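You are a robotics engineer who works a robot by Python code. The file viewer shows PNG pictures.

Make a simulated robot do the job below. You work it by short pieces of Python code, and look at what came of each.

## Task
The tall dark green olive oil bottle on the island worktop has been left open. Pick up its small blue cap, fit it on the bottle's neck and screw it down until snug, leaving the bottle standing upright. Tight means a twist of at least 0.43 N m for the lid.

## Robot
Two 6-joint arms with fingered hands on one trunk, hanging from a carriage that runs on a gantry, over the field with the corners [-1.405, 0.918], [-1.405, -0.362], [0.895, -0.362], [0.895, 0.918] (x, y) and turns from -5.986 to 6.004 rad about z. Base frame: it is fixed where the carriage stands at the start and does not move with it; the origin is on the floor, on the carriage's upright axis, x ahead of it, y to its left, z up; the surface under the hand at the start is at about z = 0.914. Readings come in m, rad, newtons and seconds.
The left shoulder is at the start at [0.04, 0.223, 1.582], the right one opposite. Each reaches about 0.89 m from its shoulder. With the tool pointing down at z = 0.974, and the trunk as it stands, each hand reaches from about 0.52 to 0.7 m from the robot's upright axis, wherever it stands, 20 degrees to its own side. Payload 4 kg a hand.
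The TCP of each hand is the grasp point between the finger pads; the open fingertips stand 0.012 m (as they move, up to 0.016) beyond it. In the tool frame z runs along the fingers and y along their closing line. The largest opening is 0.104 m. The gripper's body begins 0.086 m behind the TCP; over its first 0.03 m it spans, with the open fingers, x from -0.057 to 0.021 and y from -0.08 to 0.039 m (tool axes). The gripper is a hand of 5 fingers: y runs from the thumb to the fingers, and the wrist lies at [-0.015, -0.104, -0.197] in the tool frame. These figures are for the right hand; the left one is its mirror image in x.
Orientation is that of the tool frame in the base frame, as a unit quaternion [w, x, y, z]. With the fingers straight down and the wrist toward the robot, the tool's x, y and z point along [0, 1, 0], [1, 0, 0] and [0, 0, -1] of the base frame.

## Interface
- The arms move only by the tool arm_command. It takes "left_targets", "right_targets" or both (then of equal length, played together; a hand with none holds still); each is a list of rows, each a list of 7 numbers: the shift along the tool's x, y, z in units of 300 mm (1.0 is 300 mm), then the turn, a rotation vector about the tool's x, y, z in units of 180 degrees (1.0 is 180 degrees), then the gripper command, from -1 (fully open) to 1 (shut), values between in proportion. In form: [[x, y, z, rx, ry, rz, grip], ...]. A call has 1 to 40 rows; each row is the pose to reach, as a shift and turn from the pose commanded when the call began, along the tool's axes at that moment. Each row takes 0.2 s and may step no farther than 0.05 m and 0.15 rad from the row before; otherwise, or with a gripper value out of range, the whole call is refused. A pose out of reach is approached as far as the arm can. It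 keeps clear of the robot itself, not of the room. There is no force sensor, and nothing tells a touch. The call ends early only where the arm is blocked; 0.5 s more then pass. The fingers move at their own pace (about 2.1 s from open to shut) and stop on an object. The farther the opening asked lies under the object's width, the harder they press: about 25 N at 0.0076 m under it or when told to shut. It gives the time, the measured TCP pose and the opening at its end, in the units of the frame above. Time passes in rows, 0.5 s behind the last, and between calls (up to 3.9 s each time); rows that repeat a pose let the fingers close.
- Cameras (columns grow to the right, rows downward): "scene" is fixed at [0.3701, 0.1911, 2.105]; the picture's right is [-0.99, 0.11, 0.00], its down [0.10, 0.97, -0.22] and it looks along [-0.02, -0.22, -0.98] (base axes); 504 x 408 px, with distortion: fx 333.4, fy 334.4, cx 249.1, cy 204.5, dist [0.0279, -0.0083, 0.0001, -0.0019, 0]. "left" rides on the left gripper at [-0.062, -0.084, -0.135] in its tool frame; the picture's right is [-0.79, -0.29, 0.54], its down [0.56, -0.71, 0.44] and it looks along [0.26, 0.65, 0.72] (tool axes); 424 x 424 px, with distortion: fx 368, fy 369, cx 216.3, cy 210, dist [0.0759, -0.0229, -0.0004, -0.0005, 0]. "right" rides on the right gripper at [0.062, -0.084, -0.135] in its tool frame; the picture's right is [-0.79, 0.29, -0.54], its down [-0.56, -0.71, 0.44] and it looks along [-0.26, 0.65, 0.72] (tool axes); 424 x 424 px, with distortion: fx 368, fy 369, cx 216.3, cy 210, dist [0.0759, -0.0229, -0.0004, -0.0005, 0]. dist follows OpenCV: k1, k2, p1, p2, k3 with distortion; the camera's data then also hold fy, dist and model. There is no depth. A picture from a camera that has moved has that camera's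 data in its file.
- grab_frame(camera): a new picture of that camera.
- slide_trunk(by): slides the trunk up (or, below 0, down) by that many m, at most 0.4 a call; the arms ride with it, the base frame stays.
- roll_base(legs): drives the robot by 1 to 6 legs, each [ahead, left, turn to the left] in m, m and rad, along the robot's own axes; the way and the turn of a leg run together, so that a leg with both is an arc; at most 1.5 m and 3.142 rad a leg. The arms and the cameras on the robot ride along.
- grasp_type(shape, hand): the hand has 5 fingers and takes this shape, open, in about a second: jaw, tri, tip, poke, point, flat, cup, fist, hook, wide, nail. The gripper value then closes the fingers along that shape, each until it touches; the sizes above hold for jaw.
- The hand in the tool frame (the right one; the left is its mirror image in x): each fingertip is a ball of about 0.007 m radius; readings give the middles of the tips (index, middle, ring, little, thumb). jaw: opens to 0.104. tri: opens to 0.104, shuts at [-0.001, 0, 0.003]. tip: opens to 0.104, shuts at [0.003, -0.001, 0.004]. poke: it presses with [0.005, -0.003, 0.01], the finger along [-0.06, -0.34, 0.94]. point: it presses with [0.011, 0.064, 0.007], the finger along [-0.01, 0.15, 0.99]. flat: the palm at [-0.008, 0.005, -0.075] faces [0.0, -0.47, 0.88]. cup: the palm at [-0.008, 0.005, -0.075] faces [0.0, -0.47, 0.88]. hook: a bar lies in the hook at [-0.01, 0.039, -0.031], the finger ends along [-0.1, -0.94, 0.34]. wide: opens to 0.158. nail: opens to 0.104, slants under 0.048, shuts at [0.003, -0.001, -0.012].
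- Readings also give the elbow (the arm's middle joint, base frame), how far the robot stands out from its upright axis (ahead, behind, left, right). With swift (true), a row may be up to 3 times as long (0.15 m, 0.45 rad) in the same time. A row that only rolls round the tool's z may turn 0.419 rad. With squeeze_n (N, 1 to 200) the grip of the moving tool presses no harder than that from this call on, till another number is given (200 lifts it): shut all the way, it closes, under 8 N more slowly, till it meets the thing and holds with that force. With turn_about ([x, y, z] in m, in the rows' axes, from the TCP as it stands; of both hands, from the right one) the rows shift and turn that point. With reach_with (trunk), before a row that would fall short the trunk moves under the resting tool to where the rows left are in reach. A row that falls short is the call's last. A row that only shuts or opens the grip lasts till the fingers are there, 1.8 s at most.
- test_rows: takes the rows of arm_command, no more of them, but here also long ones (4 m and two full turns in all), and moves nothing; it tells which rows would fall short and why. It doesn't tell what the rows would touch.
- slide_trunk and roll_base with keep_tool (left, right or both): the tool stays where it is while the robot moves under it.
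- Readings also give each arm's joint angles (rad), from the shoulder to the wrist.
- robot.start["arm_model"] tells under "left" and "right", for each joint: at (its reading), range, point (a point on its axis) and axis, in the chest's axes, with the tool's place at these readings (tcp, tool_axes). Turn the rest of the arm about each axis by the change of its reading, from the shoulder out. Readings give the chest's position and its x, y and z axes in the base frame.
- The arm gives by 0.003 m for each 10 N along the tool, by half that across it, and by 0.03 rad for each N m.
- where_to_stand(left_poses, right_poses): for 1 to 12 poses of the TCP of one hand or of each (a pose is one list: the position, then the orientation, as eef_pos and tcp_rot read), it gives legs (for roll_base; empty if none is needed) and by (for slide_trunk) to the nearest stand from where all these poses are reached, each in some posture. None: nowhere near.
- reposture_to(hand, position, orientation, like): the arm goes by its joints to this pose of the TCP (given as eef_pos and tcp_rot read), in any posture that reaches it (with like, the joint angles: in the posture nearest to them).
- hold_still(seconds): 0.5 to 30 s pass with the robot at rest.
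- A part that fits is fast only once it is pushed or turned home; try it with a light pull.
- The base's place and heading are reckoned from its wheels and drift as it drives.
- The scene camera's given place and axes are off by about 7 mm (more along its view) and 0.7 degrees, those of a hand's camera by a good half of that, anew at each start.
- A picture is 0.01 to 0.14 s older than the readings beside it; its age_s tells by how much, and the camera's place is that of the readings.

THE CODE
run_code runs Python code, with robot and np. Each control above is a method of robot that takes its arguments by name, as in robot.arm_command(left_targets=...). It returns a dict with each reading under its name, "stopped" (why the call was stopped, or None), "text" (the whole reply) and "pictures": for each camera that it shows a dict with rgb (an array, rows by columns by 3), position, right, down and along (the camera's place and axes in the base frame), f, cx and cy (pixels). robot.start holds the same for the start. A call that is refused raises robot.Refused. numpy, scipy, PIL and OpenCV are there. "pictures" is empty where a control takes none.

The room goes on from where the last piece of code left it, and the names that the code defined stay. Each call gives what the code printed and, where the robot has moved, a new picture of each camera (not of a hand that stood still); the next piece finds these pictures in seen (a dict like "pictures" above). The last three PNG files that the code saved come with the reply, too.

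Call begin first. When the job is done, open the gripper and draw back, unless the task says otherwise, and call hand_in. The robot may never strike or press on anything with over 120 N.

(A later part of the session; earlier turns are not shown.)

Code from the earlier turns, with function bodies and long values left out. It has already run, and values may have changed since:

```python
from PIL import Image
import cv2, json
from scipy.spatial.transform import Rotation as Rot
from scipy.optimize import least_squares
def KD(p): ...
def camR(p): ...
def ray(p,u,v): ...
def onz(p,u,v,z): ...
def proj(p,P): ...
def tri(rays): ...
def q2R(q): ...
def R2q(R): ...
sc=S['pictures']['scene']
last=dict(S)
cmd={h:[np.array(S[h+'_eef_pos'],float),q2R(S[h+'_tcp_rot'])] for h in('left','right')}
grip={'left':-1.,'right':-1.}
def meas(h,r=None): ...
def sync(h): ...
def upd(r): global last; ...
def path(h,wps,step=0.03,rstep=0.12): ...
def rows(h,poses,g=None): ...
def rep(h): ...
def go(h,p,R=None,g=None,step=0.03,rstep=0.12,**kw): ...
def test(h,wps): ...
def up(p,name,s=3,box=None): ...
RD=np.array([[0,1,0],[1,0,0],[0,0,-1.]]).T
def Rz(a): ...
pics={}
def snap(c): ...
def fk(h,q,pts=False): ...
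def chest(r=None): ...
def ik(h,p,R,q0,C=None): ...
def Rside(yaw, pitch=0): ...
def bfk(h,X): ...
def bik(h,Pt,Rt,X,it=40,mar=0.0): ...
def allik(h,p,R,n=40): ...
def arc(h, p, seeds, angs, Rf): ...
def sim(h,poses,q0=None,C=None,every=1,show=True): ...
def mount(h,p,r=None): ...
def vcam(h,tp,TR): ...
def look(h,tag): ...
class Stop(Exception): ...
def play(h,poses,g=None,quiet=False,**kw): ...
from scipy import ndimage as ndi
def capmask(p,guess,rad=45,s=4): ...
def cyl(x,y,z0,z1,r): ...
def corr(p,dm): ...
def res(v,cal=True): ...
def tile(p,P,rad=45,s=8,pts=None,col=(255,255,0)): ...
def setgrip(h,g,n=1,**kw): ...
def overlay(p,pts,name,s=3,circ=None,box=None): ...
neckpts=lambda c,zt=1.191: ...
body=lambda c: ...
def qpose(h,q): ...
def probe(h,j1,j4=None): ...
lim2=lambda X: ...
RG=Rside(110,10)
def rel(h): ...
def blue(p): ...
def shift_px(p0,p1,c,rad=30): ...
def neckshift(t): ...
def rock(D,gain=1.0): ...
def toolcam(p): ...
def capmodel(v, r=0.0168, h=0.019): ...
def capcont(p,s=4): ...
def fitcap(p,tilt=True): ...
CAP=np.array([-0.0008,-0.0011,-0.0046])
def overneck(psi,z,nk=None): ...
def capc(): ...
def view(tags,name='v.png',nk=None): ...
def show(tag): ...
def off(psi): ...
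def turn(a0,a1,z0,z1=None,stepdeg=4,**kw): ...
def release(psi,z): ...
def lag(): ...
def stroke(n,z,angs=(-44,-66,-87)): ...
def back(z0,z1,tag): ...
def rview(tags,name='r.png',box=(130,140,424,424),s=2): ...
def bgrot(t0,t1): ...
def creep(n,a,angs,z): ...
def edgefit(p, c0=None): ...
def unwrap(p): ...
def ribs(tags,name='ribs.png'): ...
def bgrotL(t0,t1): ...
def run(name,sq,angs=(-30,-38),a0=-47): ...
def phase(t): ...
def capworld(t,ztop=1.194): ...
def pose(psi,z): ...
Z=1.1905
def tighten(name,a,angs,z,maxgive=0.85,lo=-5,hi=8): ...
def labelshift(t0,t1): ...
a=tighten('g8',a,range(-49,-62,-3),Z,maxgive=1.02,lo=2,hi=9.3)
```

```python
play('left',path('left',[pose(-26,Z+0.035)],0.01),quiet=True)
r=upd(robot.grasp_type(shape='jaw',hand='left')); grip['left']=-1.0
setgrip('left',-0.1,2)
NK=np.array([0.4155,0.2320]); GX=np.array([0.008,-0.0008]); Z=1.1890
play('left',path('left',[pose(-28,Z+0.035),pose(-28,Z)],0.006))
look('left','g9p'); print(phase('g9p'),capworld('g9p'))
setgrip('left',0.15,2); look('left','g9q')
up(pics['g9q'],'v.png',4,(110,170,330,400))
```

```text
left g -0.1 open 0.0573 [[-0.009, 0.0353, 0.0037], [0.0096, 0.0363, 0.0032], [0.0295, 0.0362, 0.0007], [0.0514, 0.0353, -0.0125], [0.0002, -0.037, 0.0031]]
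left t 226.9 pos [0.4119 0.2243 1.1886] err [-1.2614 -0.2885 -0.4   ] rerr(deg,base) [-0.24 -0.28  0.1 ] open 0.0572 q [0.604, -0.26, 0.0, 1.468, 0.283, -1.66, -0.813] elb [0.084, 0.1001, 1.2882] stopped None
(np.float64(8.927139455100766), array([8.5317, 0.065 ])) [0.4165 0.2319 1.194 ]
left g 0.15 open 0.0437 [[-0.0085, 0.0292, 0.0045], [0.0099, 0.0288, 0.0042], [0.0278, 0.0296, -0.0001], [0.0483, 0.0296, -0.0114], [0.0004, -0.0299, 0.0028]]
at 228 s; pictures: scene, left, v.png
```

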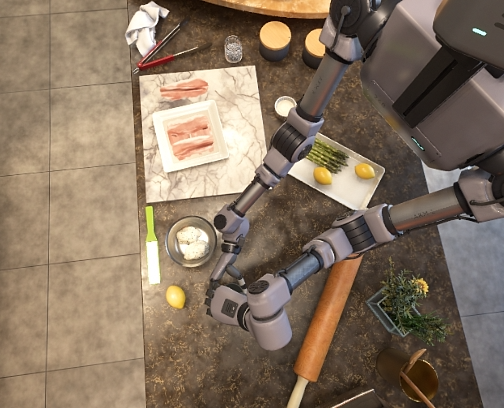

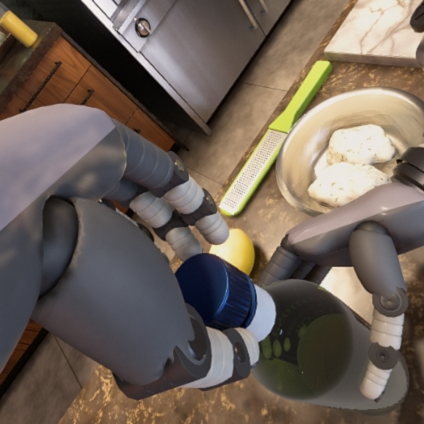

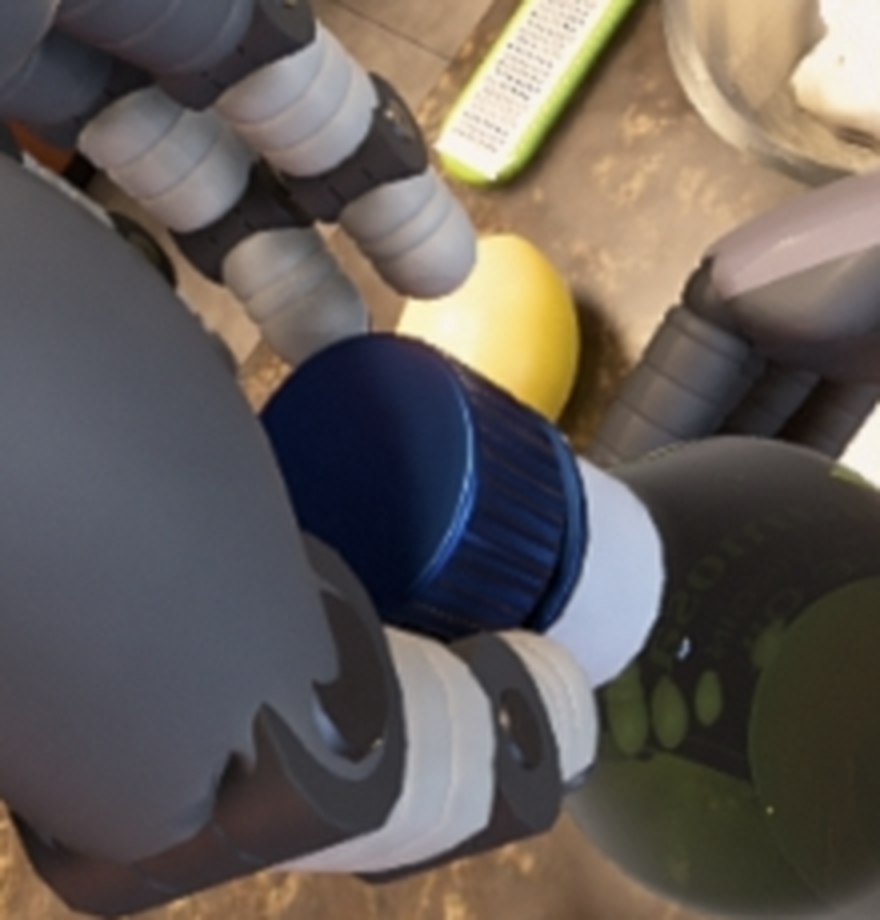

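```python
GX=np.array([0.009,-0.0012]); play('left',[pose(-28,Z)],quiet=True)
setgrip('left',1.0,6,squeeze_n=200); setgrip('left',1.0,8)
look('left','g9a'); look('right','rg9a'); print(phase('g9a'),bgrot('rg8r','rg9a'),labelshift('rg8r','rg9a')); lag()
up(pics['g9a'],'v.png',4,(110,170,330,400))
```

```text
left g 1.0 open 0.0216 [[-0.0061, 0.0136, 0.0043], [0.0103, 0.0205, 0.0045], [0.0266, 0.0126, 0.0], [0.0462, 0.0132, -0.0122], [0.0002, -0.0209, 0.0032]]
left g 1.0 open 0.0216 [[-0.0061, 0.0136, 0.0043], [0.0103, 0.0205, 0.0045], [0.0266, 0.0126, 0.0], [0.0462, 0.0132, -0.0122], [0.0002, -0.0209, 0.0032]]
(np.float64(4.296031948097105), array([ 4.5407, -3.566 ])) [ 0.   -0.5  -0.02] (array([ 0.6, -1. ]), 0.99)
  t 233.3 L [-0.1  -0.06  0.36] [-1.5  0.1 -0.6] z 1.1884 open 0.0216 | R [-0.02 -0.24  0.21] [-0.7  2.2  0.9] 0.0569
at 233 s; pictures: scene, left, v.png
```

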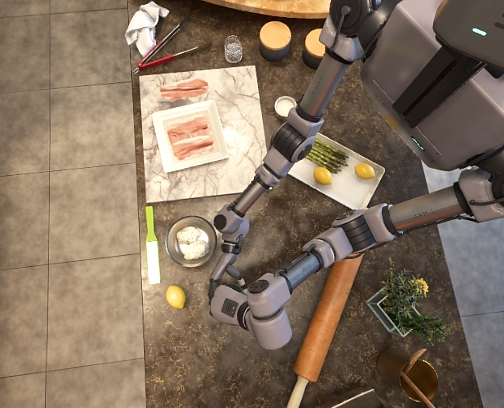

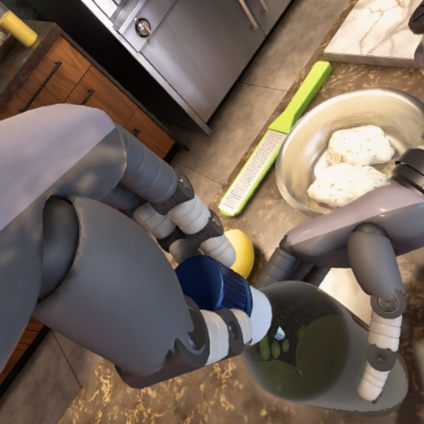

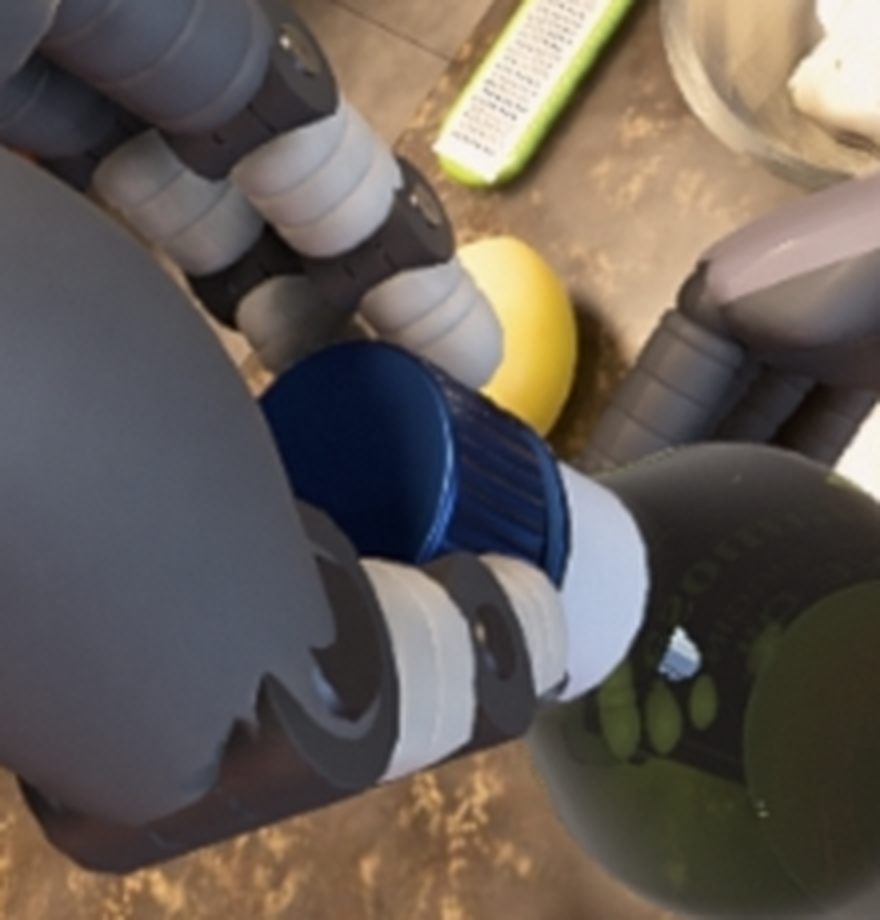

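```python
def edgefit(p,c0=None):
    q=toolcam(p); im=ndi.gaussian_filter(p['rgb'][...,0].astype(float),0.6); v=np.array(EC0,float)
    ph=np.radians(np.arange(EPH[0],EPH[1],4))
    for it in range(4):
        P=lambda v,r:np.c_[v[0]+r*np.cos(ph),v[1]+r*np.sin(ph),np.full(len(ph),CAP[2])]
        rs=np.arange(0.0128,0.0209,0.0001) if it<2 else np.arange(0.0153,0.0184,0.0001)
        prof=np.array([ndi.map_coordinates(im,proj(q,P(v,r))[:,::-1].T,order=1) for r in rs])
        g=np.gradient(np.log(prof+15),axis=0); rr=rs[g.argmax(0)]
        s=least_squares(lambda d:(rr-0.0168-d[0]*np.cos(ph)-d[1]*np.sin(ph))/0.0003,[0,0],loss='soft_l1',x_scale=0.001); v=v+s.x
    return v
EC0=(0.0105,-0.0005); EPH=(72,150); print(phase('g9q'),phase('g9a'))
def tighten2(name,a,angs,z,maxgive):
    for b in angs:
        turn(a,b,z,stepdeg=1.5,quiet=True); a=b; t=f'{name}_{-b}'; look('left',t); look('right','r'+t)
        gv=bgrot('r'+name+'a','r'+t); ph,v=phase(t); p,R=meas('left'); F=np.array(last['left_fingertips'])[[0,1,2,4],:2]*1000
        lg=np.degrees(Rot.from_matrix(R@cmd['left'][1].T).as_rotvec())[2]
        print(b,'R give',gv,'L lag %.2f'%lg,'label',labelshift('r'+name+'a','r'+t)[0],'cap %.1f'%ph,v.round(1),'tips',F.round(1).tolist())
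        if abs(gv[2])>maxgive or F[0,1]<7 or F[2,1]<3 or np.hypot(*gv[:2])>0.7: break
    return a
a=tighten2('g9',-28,range(-31,-50,-3),Z,1.02)
up(pics[f'g9_{-a}'],'v.png',4,(110,170,330,400))
```

```text
(np.float64(7.985502711665331), array([ 8.9236, -0.3877])) (np.float64(9.058742917829349), array([11.1649,  0.0658]))
-31 R give [-0.03 -0.01 -0.09] L lag 0.08 label [-0.2  0. ] cap 8.1 [11.4  0.4] tips [[-6.1, 13.6], [10.3, 20.5], [27.2, 11.1], [-0.8, -19.9]]
-34 R give [ 0.02 -0.04 -0.26] L lag 0.56 label [-0.2  0.4] cap 8.6 [11.3  0.6] tips [[-7.6, 15.3], [10.3, 20.5], [27.2, 11.1], [-0.8, -19.9]]
-37 R give [ 0.04  0.03 -0.38] L lag 0.75 label [-0.2  2. ] cap 8.1 [10.9  0.4] tips [[-7.6, 15.3], [10.3, 20.5], [27.2, 11.1], [-0.8, -19.9]]
-40 R give [ 0.    0.05 -0.39] L lag 0.41 label [-0.2  0.6] cap 7.6 [11.9  0.3] tips [[-7.3, 14.0], [10.3, 20.5], [27.2, 11.1], [-0.8, -19.9]]
-43 R give [-0.12  0.12 -0.21] L lag 0.54 label [-0.6 -0.8] cap 6.2 [13.1  0.5] tips [[-7.0, 13.2], [10.3, 20.5], [27.7, 12.3], [-0.3, -18.8]]
-46 R give [-0.12  0.09 -0.3 ] L lag 0.41 label [-1.  -0.4] cap 7.1 [13.4  0.9] tips [[-7.0, 13.2], [10.3, 20.5], [27.7, 12.3], [-0.3, -18.8]]
-49 R give [-0.13  0.11 -0.44] L lag 0.37 label [-1.  -0.4] cap 7.2 [13.5  0.7] tips [[-7.0, 13.2], [10.3, 20.5], [27.7, 12.3], [-0.9, -17.9]]
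at 240 s; pictures: scene, left, v.png
```

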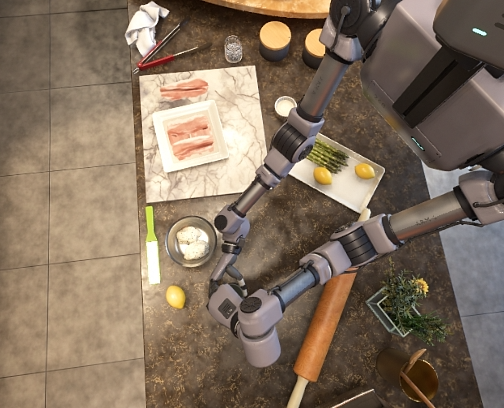

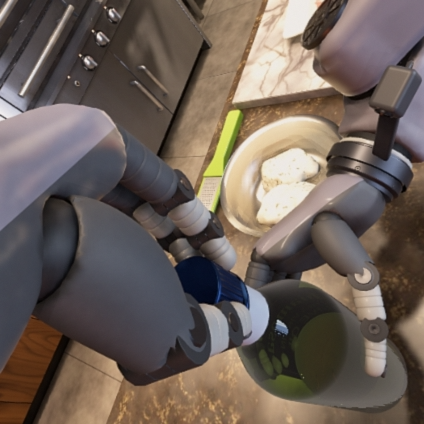

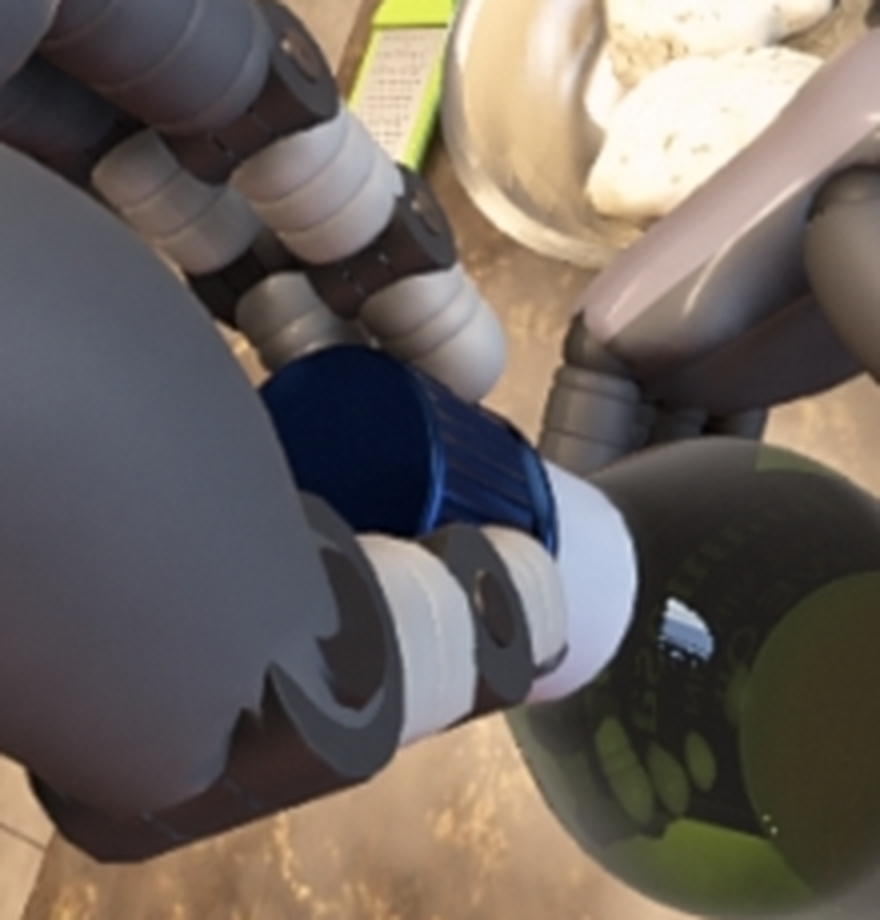

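```python
EC0=(0.013,0.0005)
a=tighten2('g9',a,range(-52,-68,-3),Z,1.02); print(last['left_fingertips'])
up(pics[f'g9_{-a}'],'v.png',4,(110,170,330,400))
```

```text
-52 R give [-0.11  0.18 -0.59] L lag 0.90 label [-1.2 -0.2] cap 8.0 [13.5  0.6] tips [[-7.0, 13.2], [10.3, 20.5], [27.7, 12.3], [-2.3, -17.8]]
-55 R give [-0.09  0.12 -0.74] L lag 0.89 label [-1.4  0.6] cap 0.2 [13.7  0.6] tips [[-7.0, 13.2], [10.3, 20.5], [27.7, 12.3], [-2.3, -17.8]]
-58 R give [-0.14  0.19 -0.83] L lag 1.35 label [-1.6  0.2] cap 2.0 [13.6  0.6] tips [[-7.0, 13.2], [10.3, 20.5], [27.7, 12.3], [-2.3, -17.8]]
-61 R give [-0.13  0.23 -0.94] L lag 1.27 label [-1.6  1. ] cap 3.6 [14.   0.9] tips [[-7.0, 13.2], [10.1, 21.3], [27.7, 12.3], [-2.3, -17.8]]
-64 R give [-0.09  0.2  -1.04] L lag 1.18 label [-1.4  1.2] cap 5.9 [13.6  1. ] tips [[-7.0, 13.2], [10.1, 21.3], [27.7, 12.3], [-2.3, -17.8]]
[[-0.007, 0.0132, 0.0022], [0.0101, 0.0213, 0.0029], [0.0277, 0.0123, -0.0004], [0.0462, 0.0132, -0.0122], [-0.0023, -0.0178, 0.0019]]
at 244 s; pictures: scene, left, v.png
```

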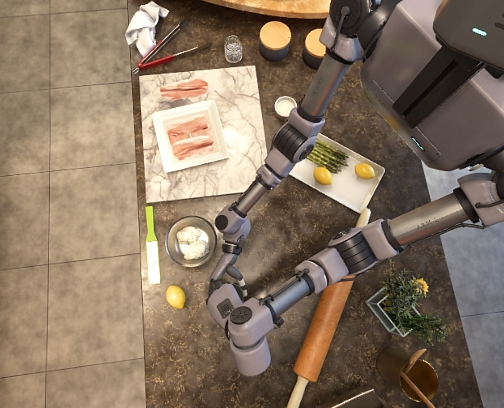

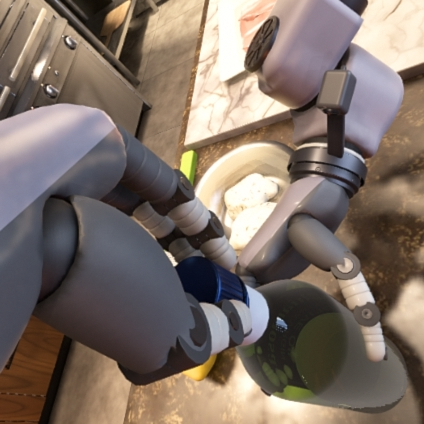

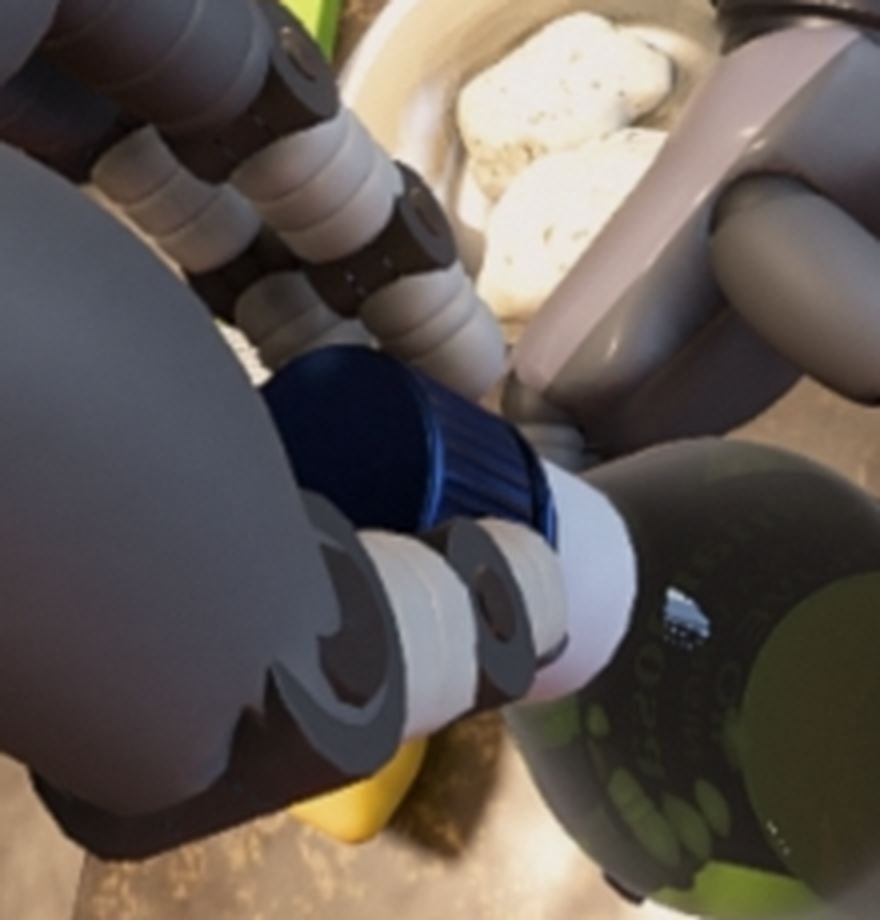

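```python
turn(-64,-61,Z,stepdeg=1.5,quiet=True)
setgrip('left',-0.3,3); look('left','g9r'); look('right','rg9r'); lag()
print('right spring-back',bgrot('rg9_64','rg9r'),'label',labelshift('rg9a','rg9r'))
GX=np.array([0.0,0.0])
play('left',path('left',[pose(-61,Z+0.002)],0.003),quiet=True)
turn(-61,-26,Z+0.002,stepdeg=7,quiet=True); look('left','g10o')
EC0=(0,0);EPH=(5,150); print(phase('g9o'),phase('g10o'),capworld('g10o'))
view(['g9o','g10o'])
```

```text
left g -0.3 open 0.0662 [[-0.0094, 0.0406, 0.0037], [0.0097, 0.0409, 0.0041], [0.0288, 0.0409, -0.0006], [0.0523, 0.0415, -0.0118], [-0.0003, -0.0422, 0.0037]]
  t 247.5 L [-0.33 -0.09 -0.04] [-1.4  0.5 -0.6] z 1.1884 open 0.0662 | R [-0.1  -0.1   0.01] [-0.5  2.2  1.3] 0.0558
right spring-back [ 0.08 -0.05  1.07] label (array([3. , 1.4]), 0.99)
(np.float64(7.552496871357542), array([-0.1279, -0.286 ])) (np.float64(4.737674047307838), array([-1.6081,  0.3968])) [0.4169 0.23   1.194 ]
at 250 s; pictures: scene, left, v.png
```

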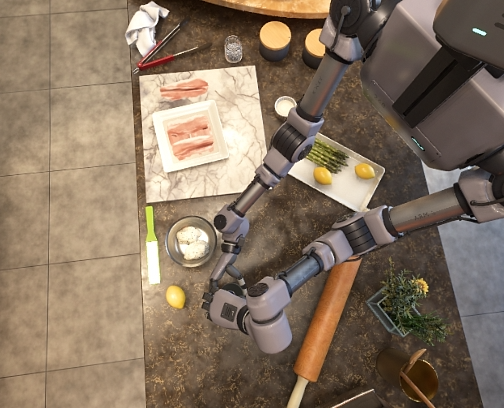

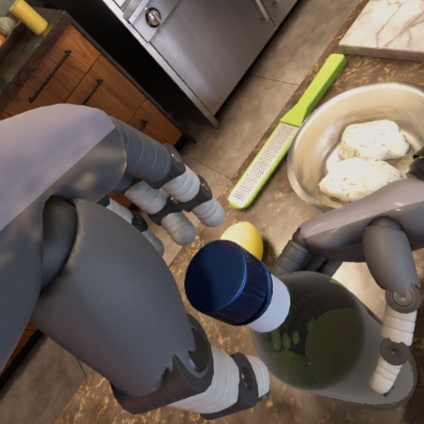

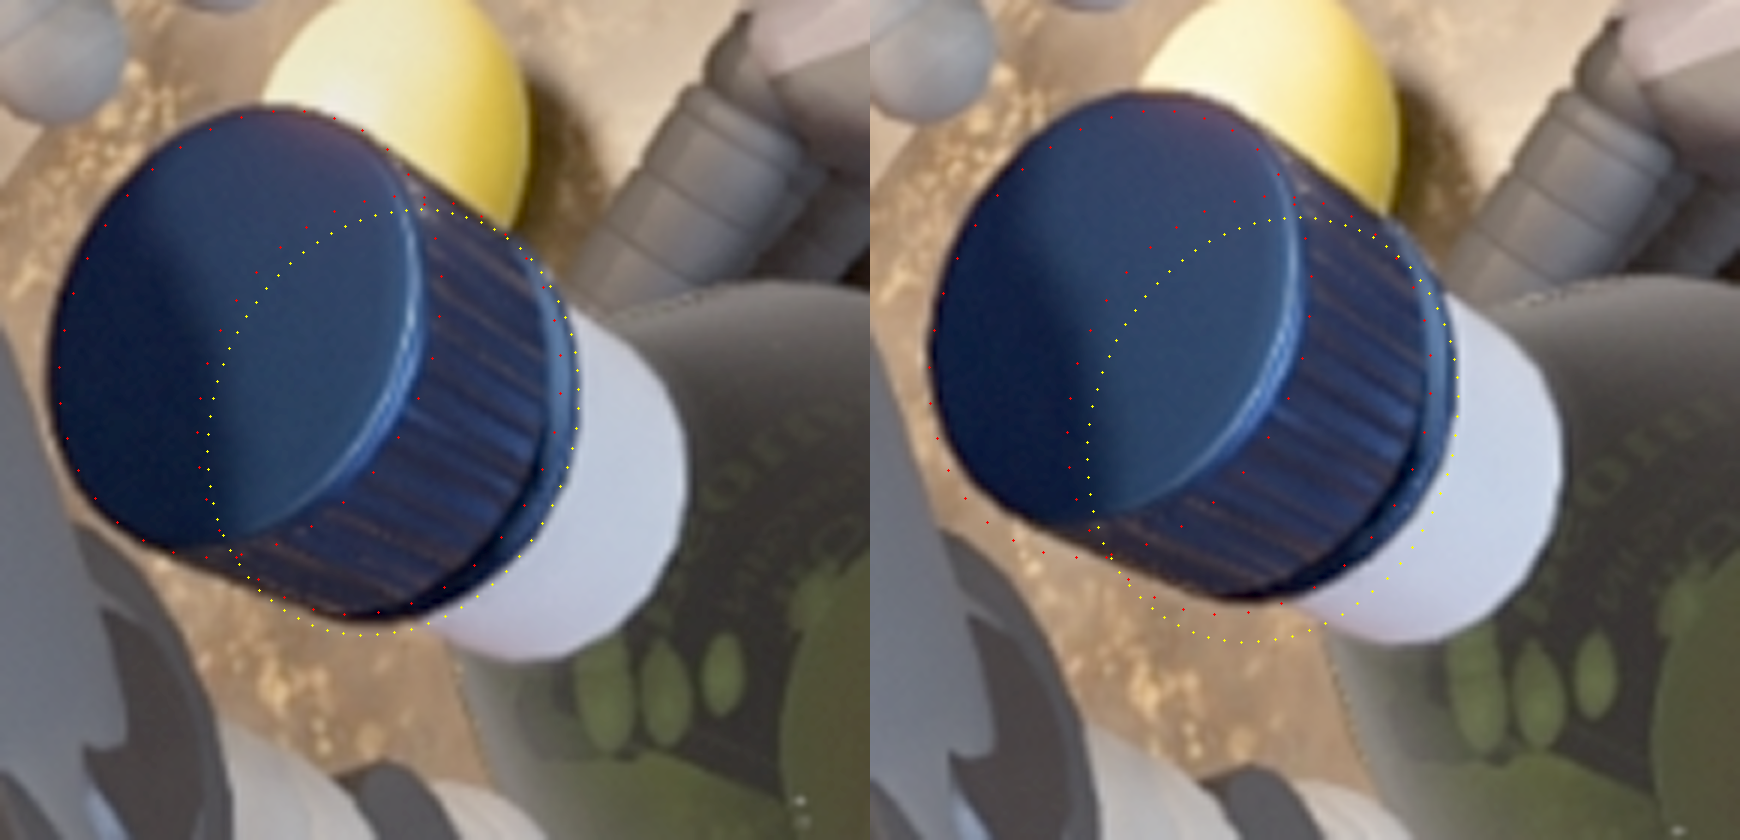

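```python
wps=[pose(-26,1.245),(np.array([0.375,0.33,1.26]),Rz(-28)@RD)]
sim('left',path('left',wps),every=2)
play('left',path('left',wps[:1],0.012),quiet=True)
play('left',path('left',wps[1:],0.02),g=-1.0)
setgrip('right',1.0,4,squeeze_n=6)
setgrip('right',-1.0,4); rep('right')
p=look('left','e1'); up(p,'e1.png',3)
up(snap('scene'),'s.png',8,(180,240,290,340))
```

```text
0 [0.416 0.232 1.218] q [ 0.65 -0.26  1.49  0.27 -1.71 -0.76] e 0.0000 elb [0.09 0.11 1.3 ] wr [0.33 0.29 1.42]
2 [0.406 0.257 1.249] q [ 0.7  -0.19  1.53  0.35 -1.79 -0.74] e 0.0000 elb [0.1  0.14 1.31] wr [0.32 0.32 1.45]
4 [0.385 0.306 1.256] q [ 0.73 -0.05  1.52  0.5  -1.82 -0.74] e 0.0000 elb [0.08 0.18 1.31] wr [0.3  0.37 1.45]
5 [0.375 0.33  1.26 ] q [ 0.74  0.02  1.51  0.57 -1.83 -0.75] e 0.0000 elb [0.07 0.21 1.31] wr [0.29 0.39 1.46]
left t 253.5 pos [0.3717 0.329  1.2613] err [-3.3 -1.   1.3] rerr(deg,base) [-0.1  -0.06  0.36] open 0.0986 q [0.735, 0.019, 0.0, 1.525, 0.574, -1.831, -0.738] elb [0.0723, 0.2072, 1.3109] stopped None
right g 1.0 open 0.0618 [[0.0089, 0.0368, 0.004], [-0.0103, 0.038, 0.0045], [-0.0295, 0.0388, 0.0008], [-0.0509, 0.0367, -0.0126], [-0.0004, -0.0398, 0.0034]]
right g -1.0 open 0.0994 [[0.0113, 0.0578, 0.0029], [-0.0096, 0.059, 0.0041], [-0.0312, 0.059, 0.0001], [-0.0549, 0.0551, -0.0179], [-0.0003, -0.0601, 0.0017]]
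right t 256.9 pos [0.4103 0.2381 1.0457] err [-0.4438  2.4163  1.1   ] rerr(deg,base) [-0.06 -0.02  0.19] open 0.0994 q [0.461, -0.202, 0.0, 0.733, 1.677, -0.611, -0.576] elb [0.1977, -0.1617, 1.2573] stopped None
at 257 s; pictures: scene, right, left, e1.png, s.png
```

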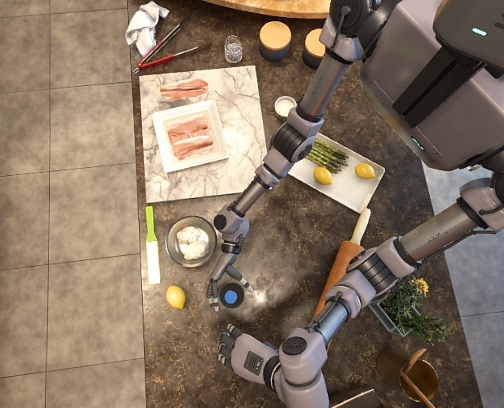

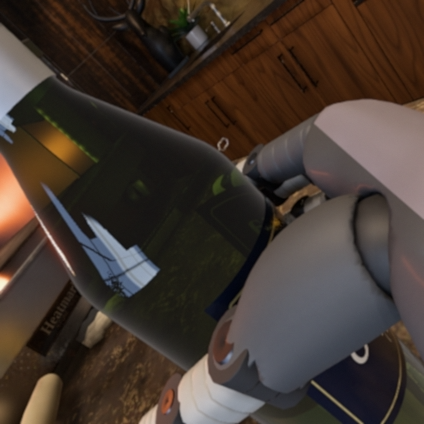

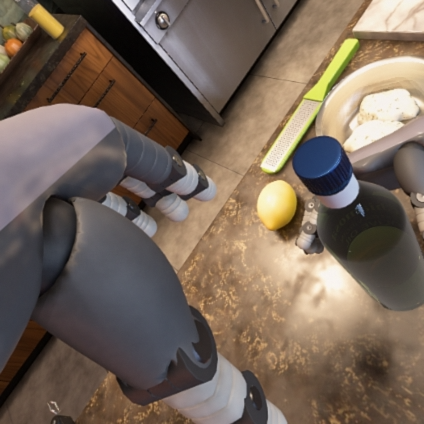

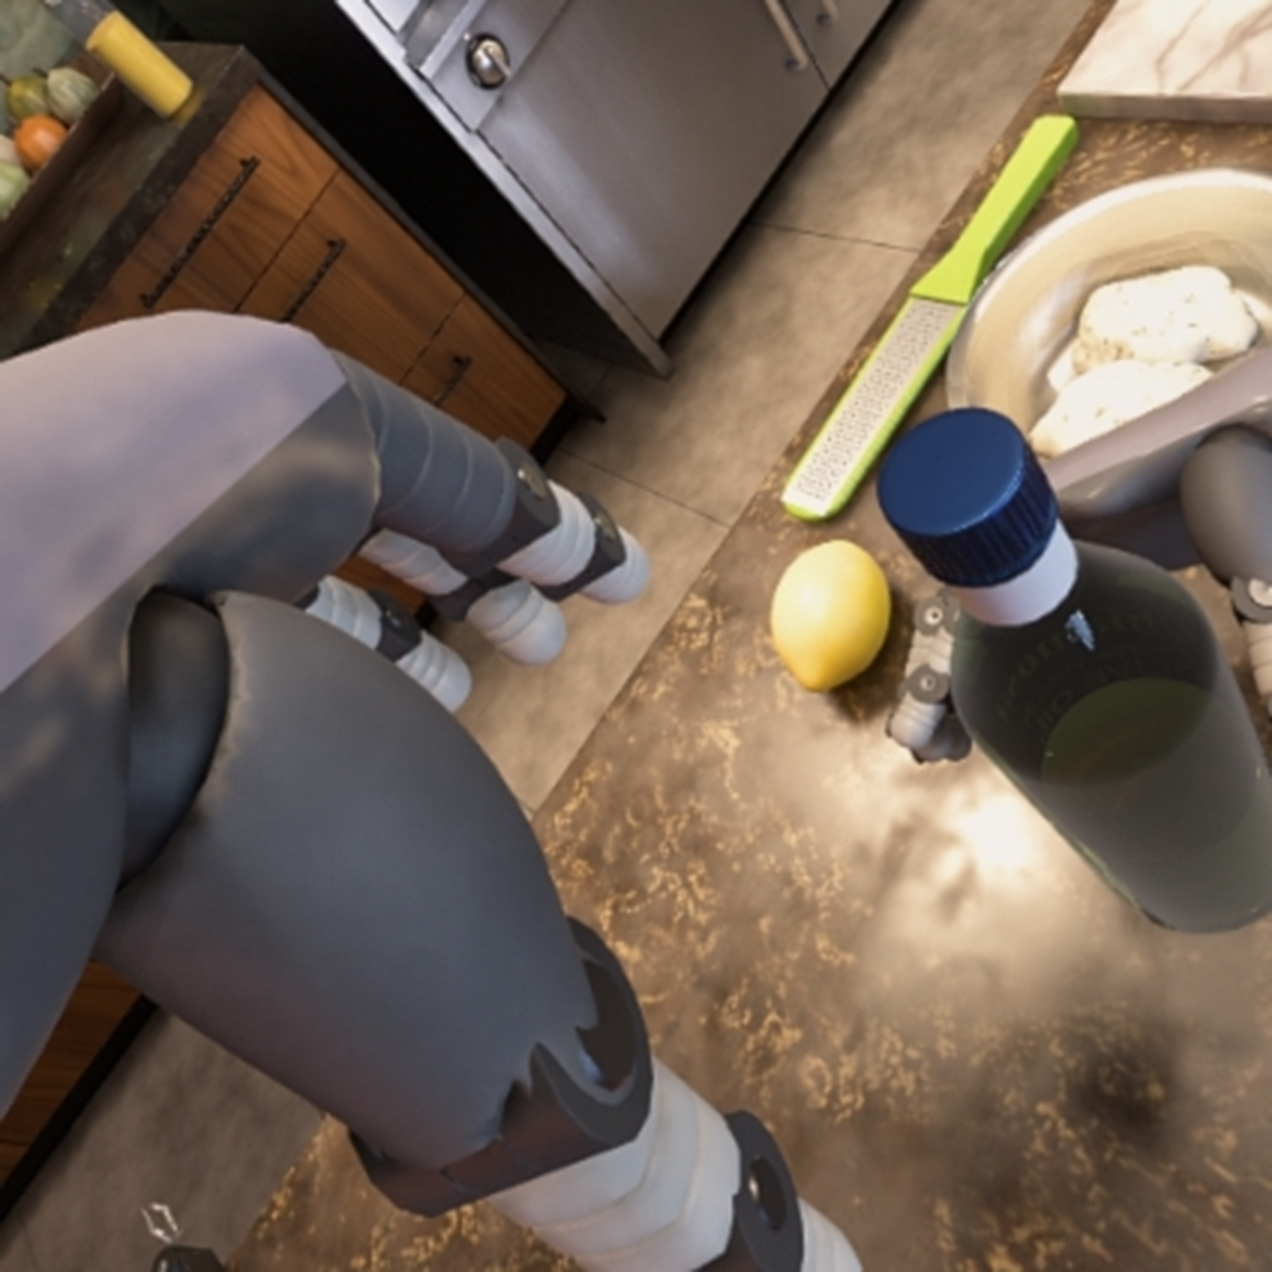

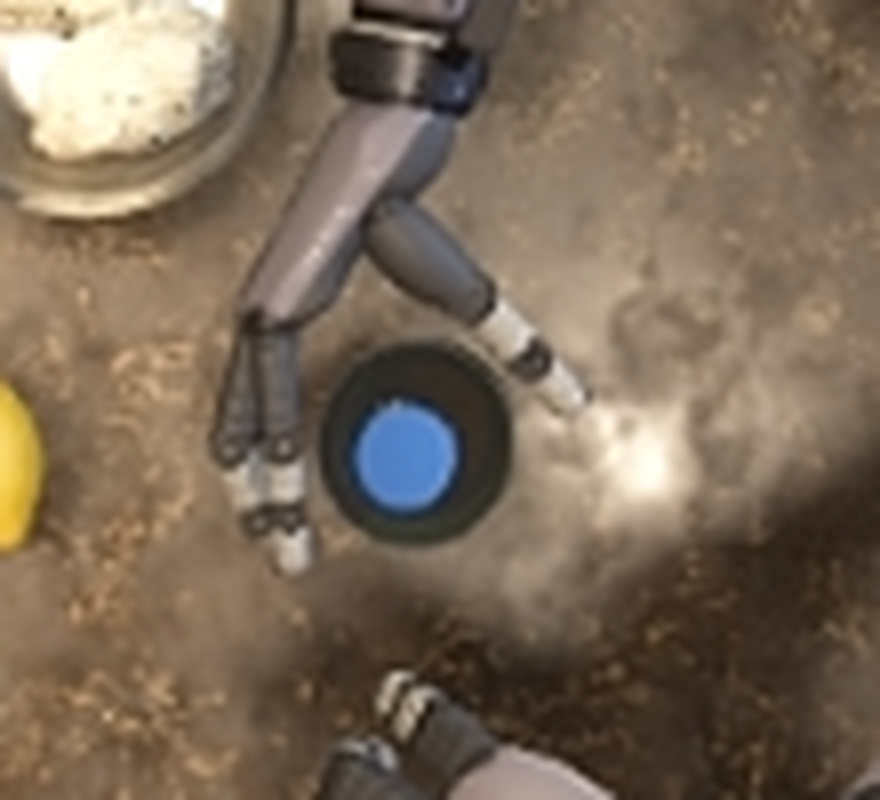

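```python
p0,R0=cmd['right']
wps=[(p0-0.10*RG[:,2]+[0,0,0.005],R0),(p0-0.16*RG[:,2]+[0.02,-0.02,0.07],R0),(np.array([0.50,0.0,1.20]),Rside(100,12))]
test('right',wps)
play('right',path('right',wps[:1],0.012),quiet=True)
play('right',path('right',wps[1:],0.025))
go('left',(0.385,0.345,1.27),Rz(-38)@RD,step=0.015)
upd(robot.hold_still(seconds=2))
se=snap('scene'); p=look('left','e2')
W=Image.new('RGB',(1764,714)); W.paste(Image.fromarray(sc['rgb']).resize((882,714),Image.LANCZOS),(0,0)); W.paste(Image.fromarray(se['rgb']).resize((882,714),Image.LANCZOS),(882,0)); W.save('cmp.png')
box=(330,240,504,408)
W=Image.new('RGB',(1740,840));W.paste(Image.fromarray(sc['rgb']).crop(box).resize((870,840),Image.LANCZOS),(0,0));W.paste(Image.fromarray(se['rgb']).crop(box).resize((870,840),Image.LANCZOS),(870,0));W.save('pot.png')
up(p,'e2.png',4,(224,60,424,340))
```

```text
every row is in reach
right fingertips at the last pose, as now bent (base frame): [[0.556, 0.018, 1.212], [0.558, 0.014, 1.191], [0.559, 0.006, 1.171], [0.559, -0.017, 1.152], [0.441, -0.007, 1.201]]
right t 261.3 pos [0.4999 0.0009 1.2023] err [-0.1  0.9  2.3] rerr(deg,base) [-0.41  0.3   0.29] open 0.0994 q [0.03, 0.173, 0.0, 1.859, 1.035, -0.71, 0.63] elb [0.1409, -0.343, 1.2085] stopped None
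left t 262.1 pos [0.3819 0.3459 1.2698] err [-3.1  0.9 -0.2] rerr(deg,base) [-0.2   0.16  0.05] open 0.0986 q [0.852, 0.052, 0.0, 1.337, 0.668, -1.862, -0.909] elb [0.0872, 0.2273, 1.343] stopped None
at 264 s; pictures: scene, right, left, cmp.png, pot.png, e2.png
```

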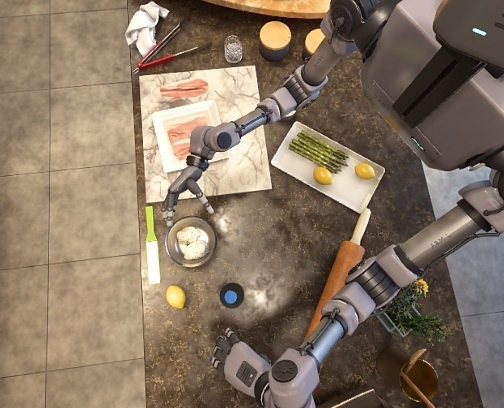

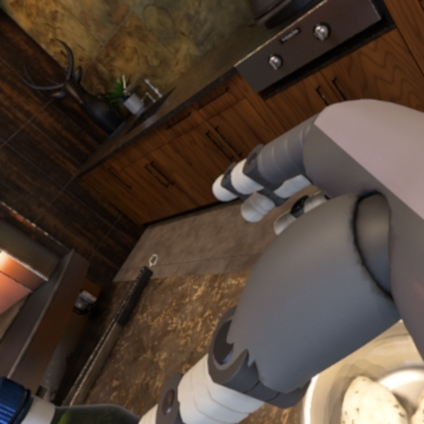

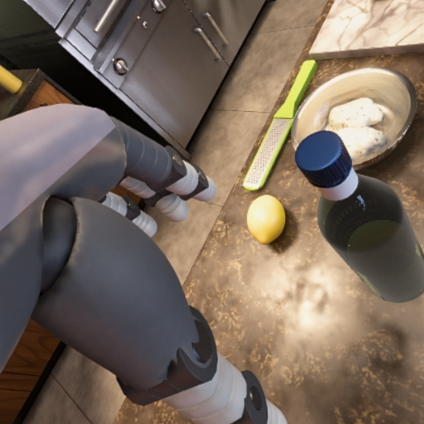

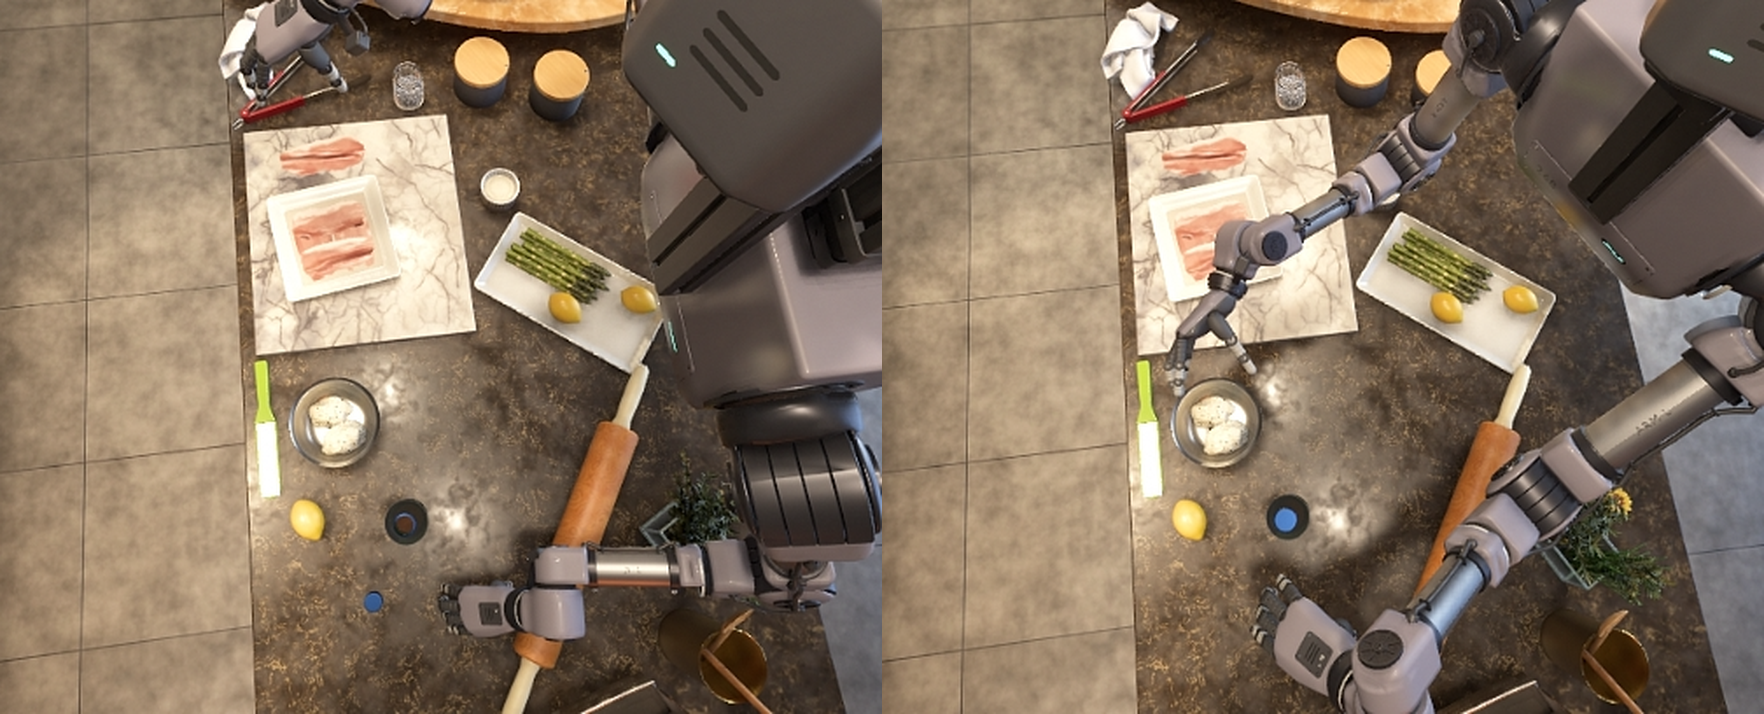

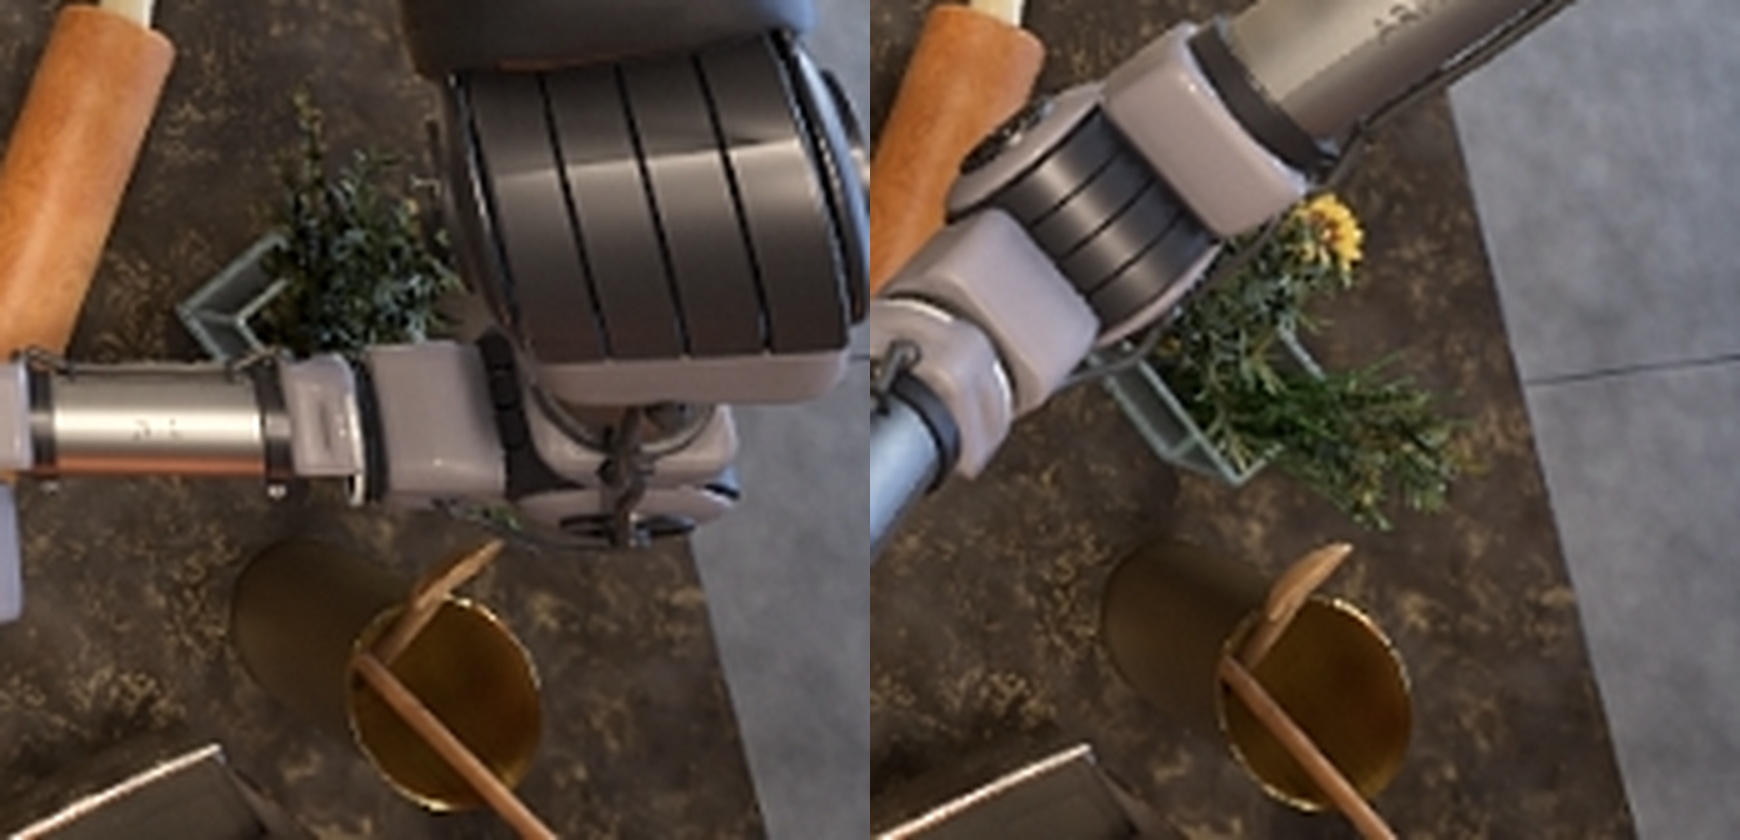

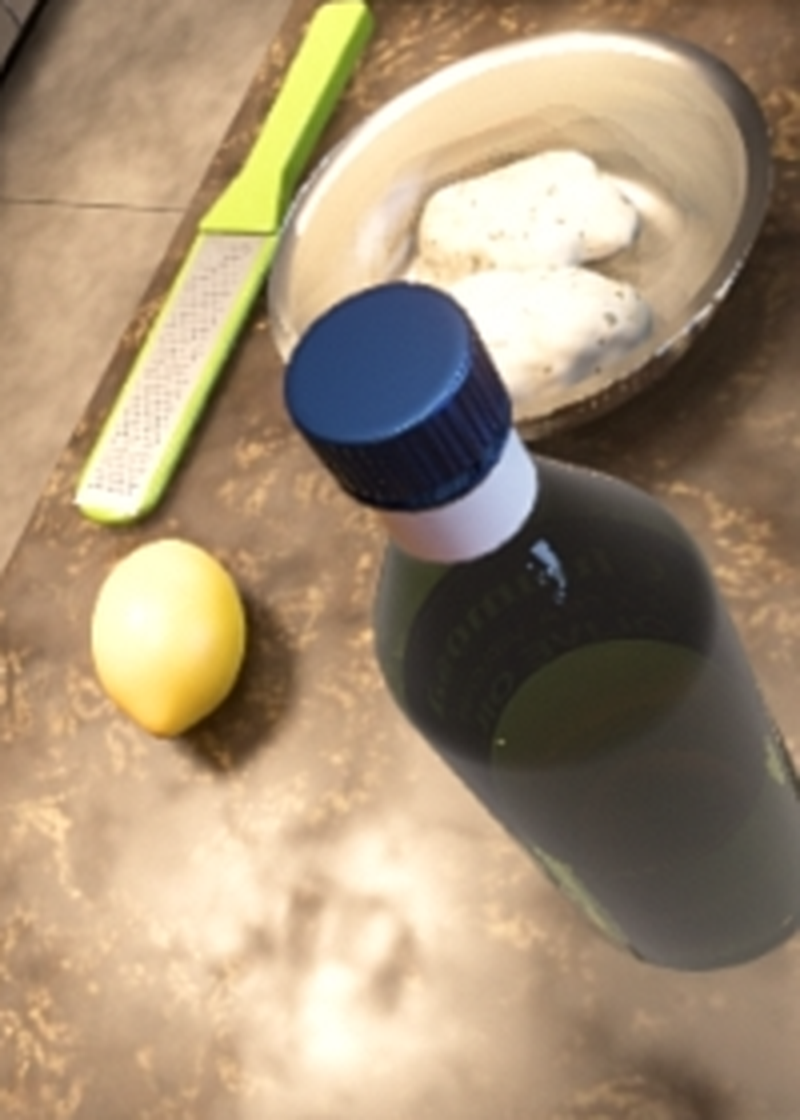

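```python
wps=[(np.array([0.37,0.42,1.28]),Rz(-38)@RD)]
o=sim('left',path('left',wps)); test('left',wps)
if max(x[1] for x in o)<1e-3 and min(x[2][2][2] for x in o)>1.33: play('left',path('left',wps,0.012))
```

```text
0 [0.38  0.37  1.273] q [ 0.89  0.1   1.27  0.7  -1.85 -0.94] e 0.0000 elb [0.09 0.25 1.35] wr [0.31 0.45 1.47]
1 [0.375 0.395 1.277] q [ 0.93  0.14  1.2   0.73 -1.84 -0.98] e 0.0000 elb [0.08 0.26 1.37] wr [0.3  0.47 1.47]
2 [0.37 0.42 1.28] q [ 0.98  0.19  1.11  0.76 -1.82 -1.03] e 0.0000 elb [0.08 0.28 1.38] wr [0.3  0.5  1.48]
every row is in reach
left fingertips at the last pose, as now bent (base frame): [[0.407, 0.376, 1.276], [0.421, 0.391, 1.275], [0.434, 0.408, 1.279], [0.446, 0.429, 1.297], [0.322, 0.456, 1.277]]
left t 265.9 pos [0.3691 0.4201 1.2812] err [-0.9  0.1  1.2] rerr(deg,base) [-0.2   0.16  0.21] open 0.0986 q [0.981, 0.187, 0.0, 1.1, 0.756, -1.817, -1.03] elb [0.0813, 0.2763, 1.3864] stopped None
at 266 s; pictures: scene, left
```

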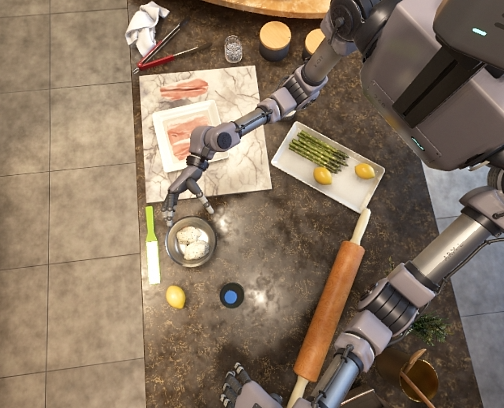

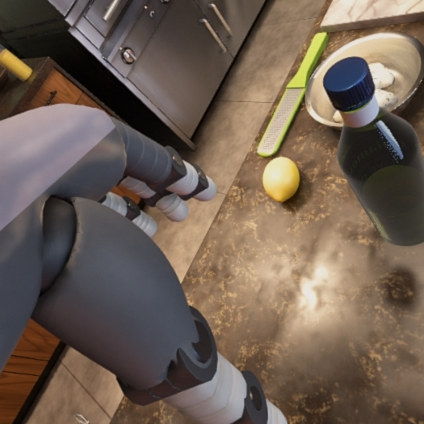

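Request:
hand_in()

```text
Handed in.
```

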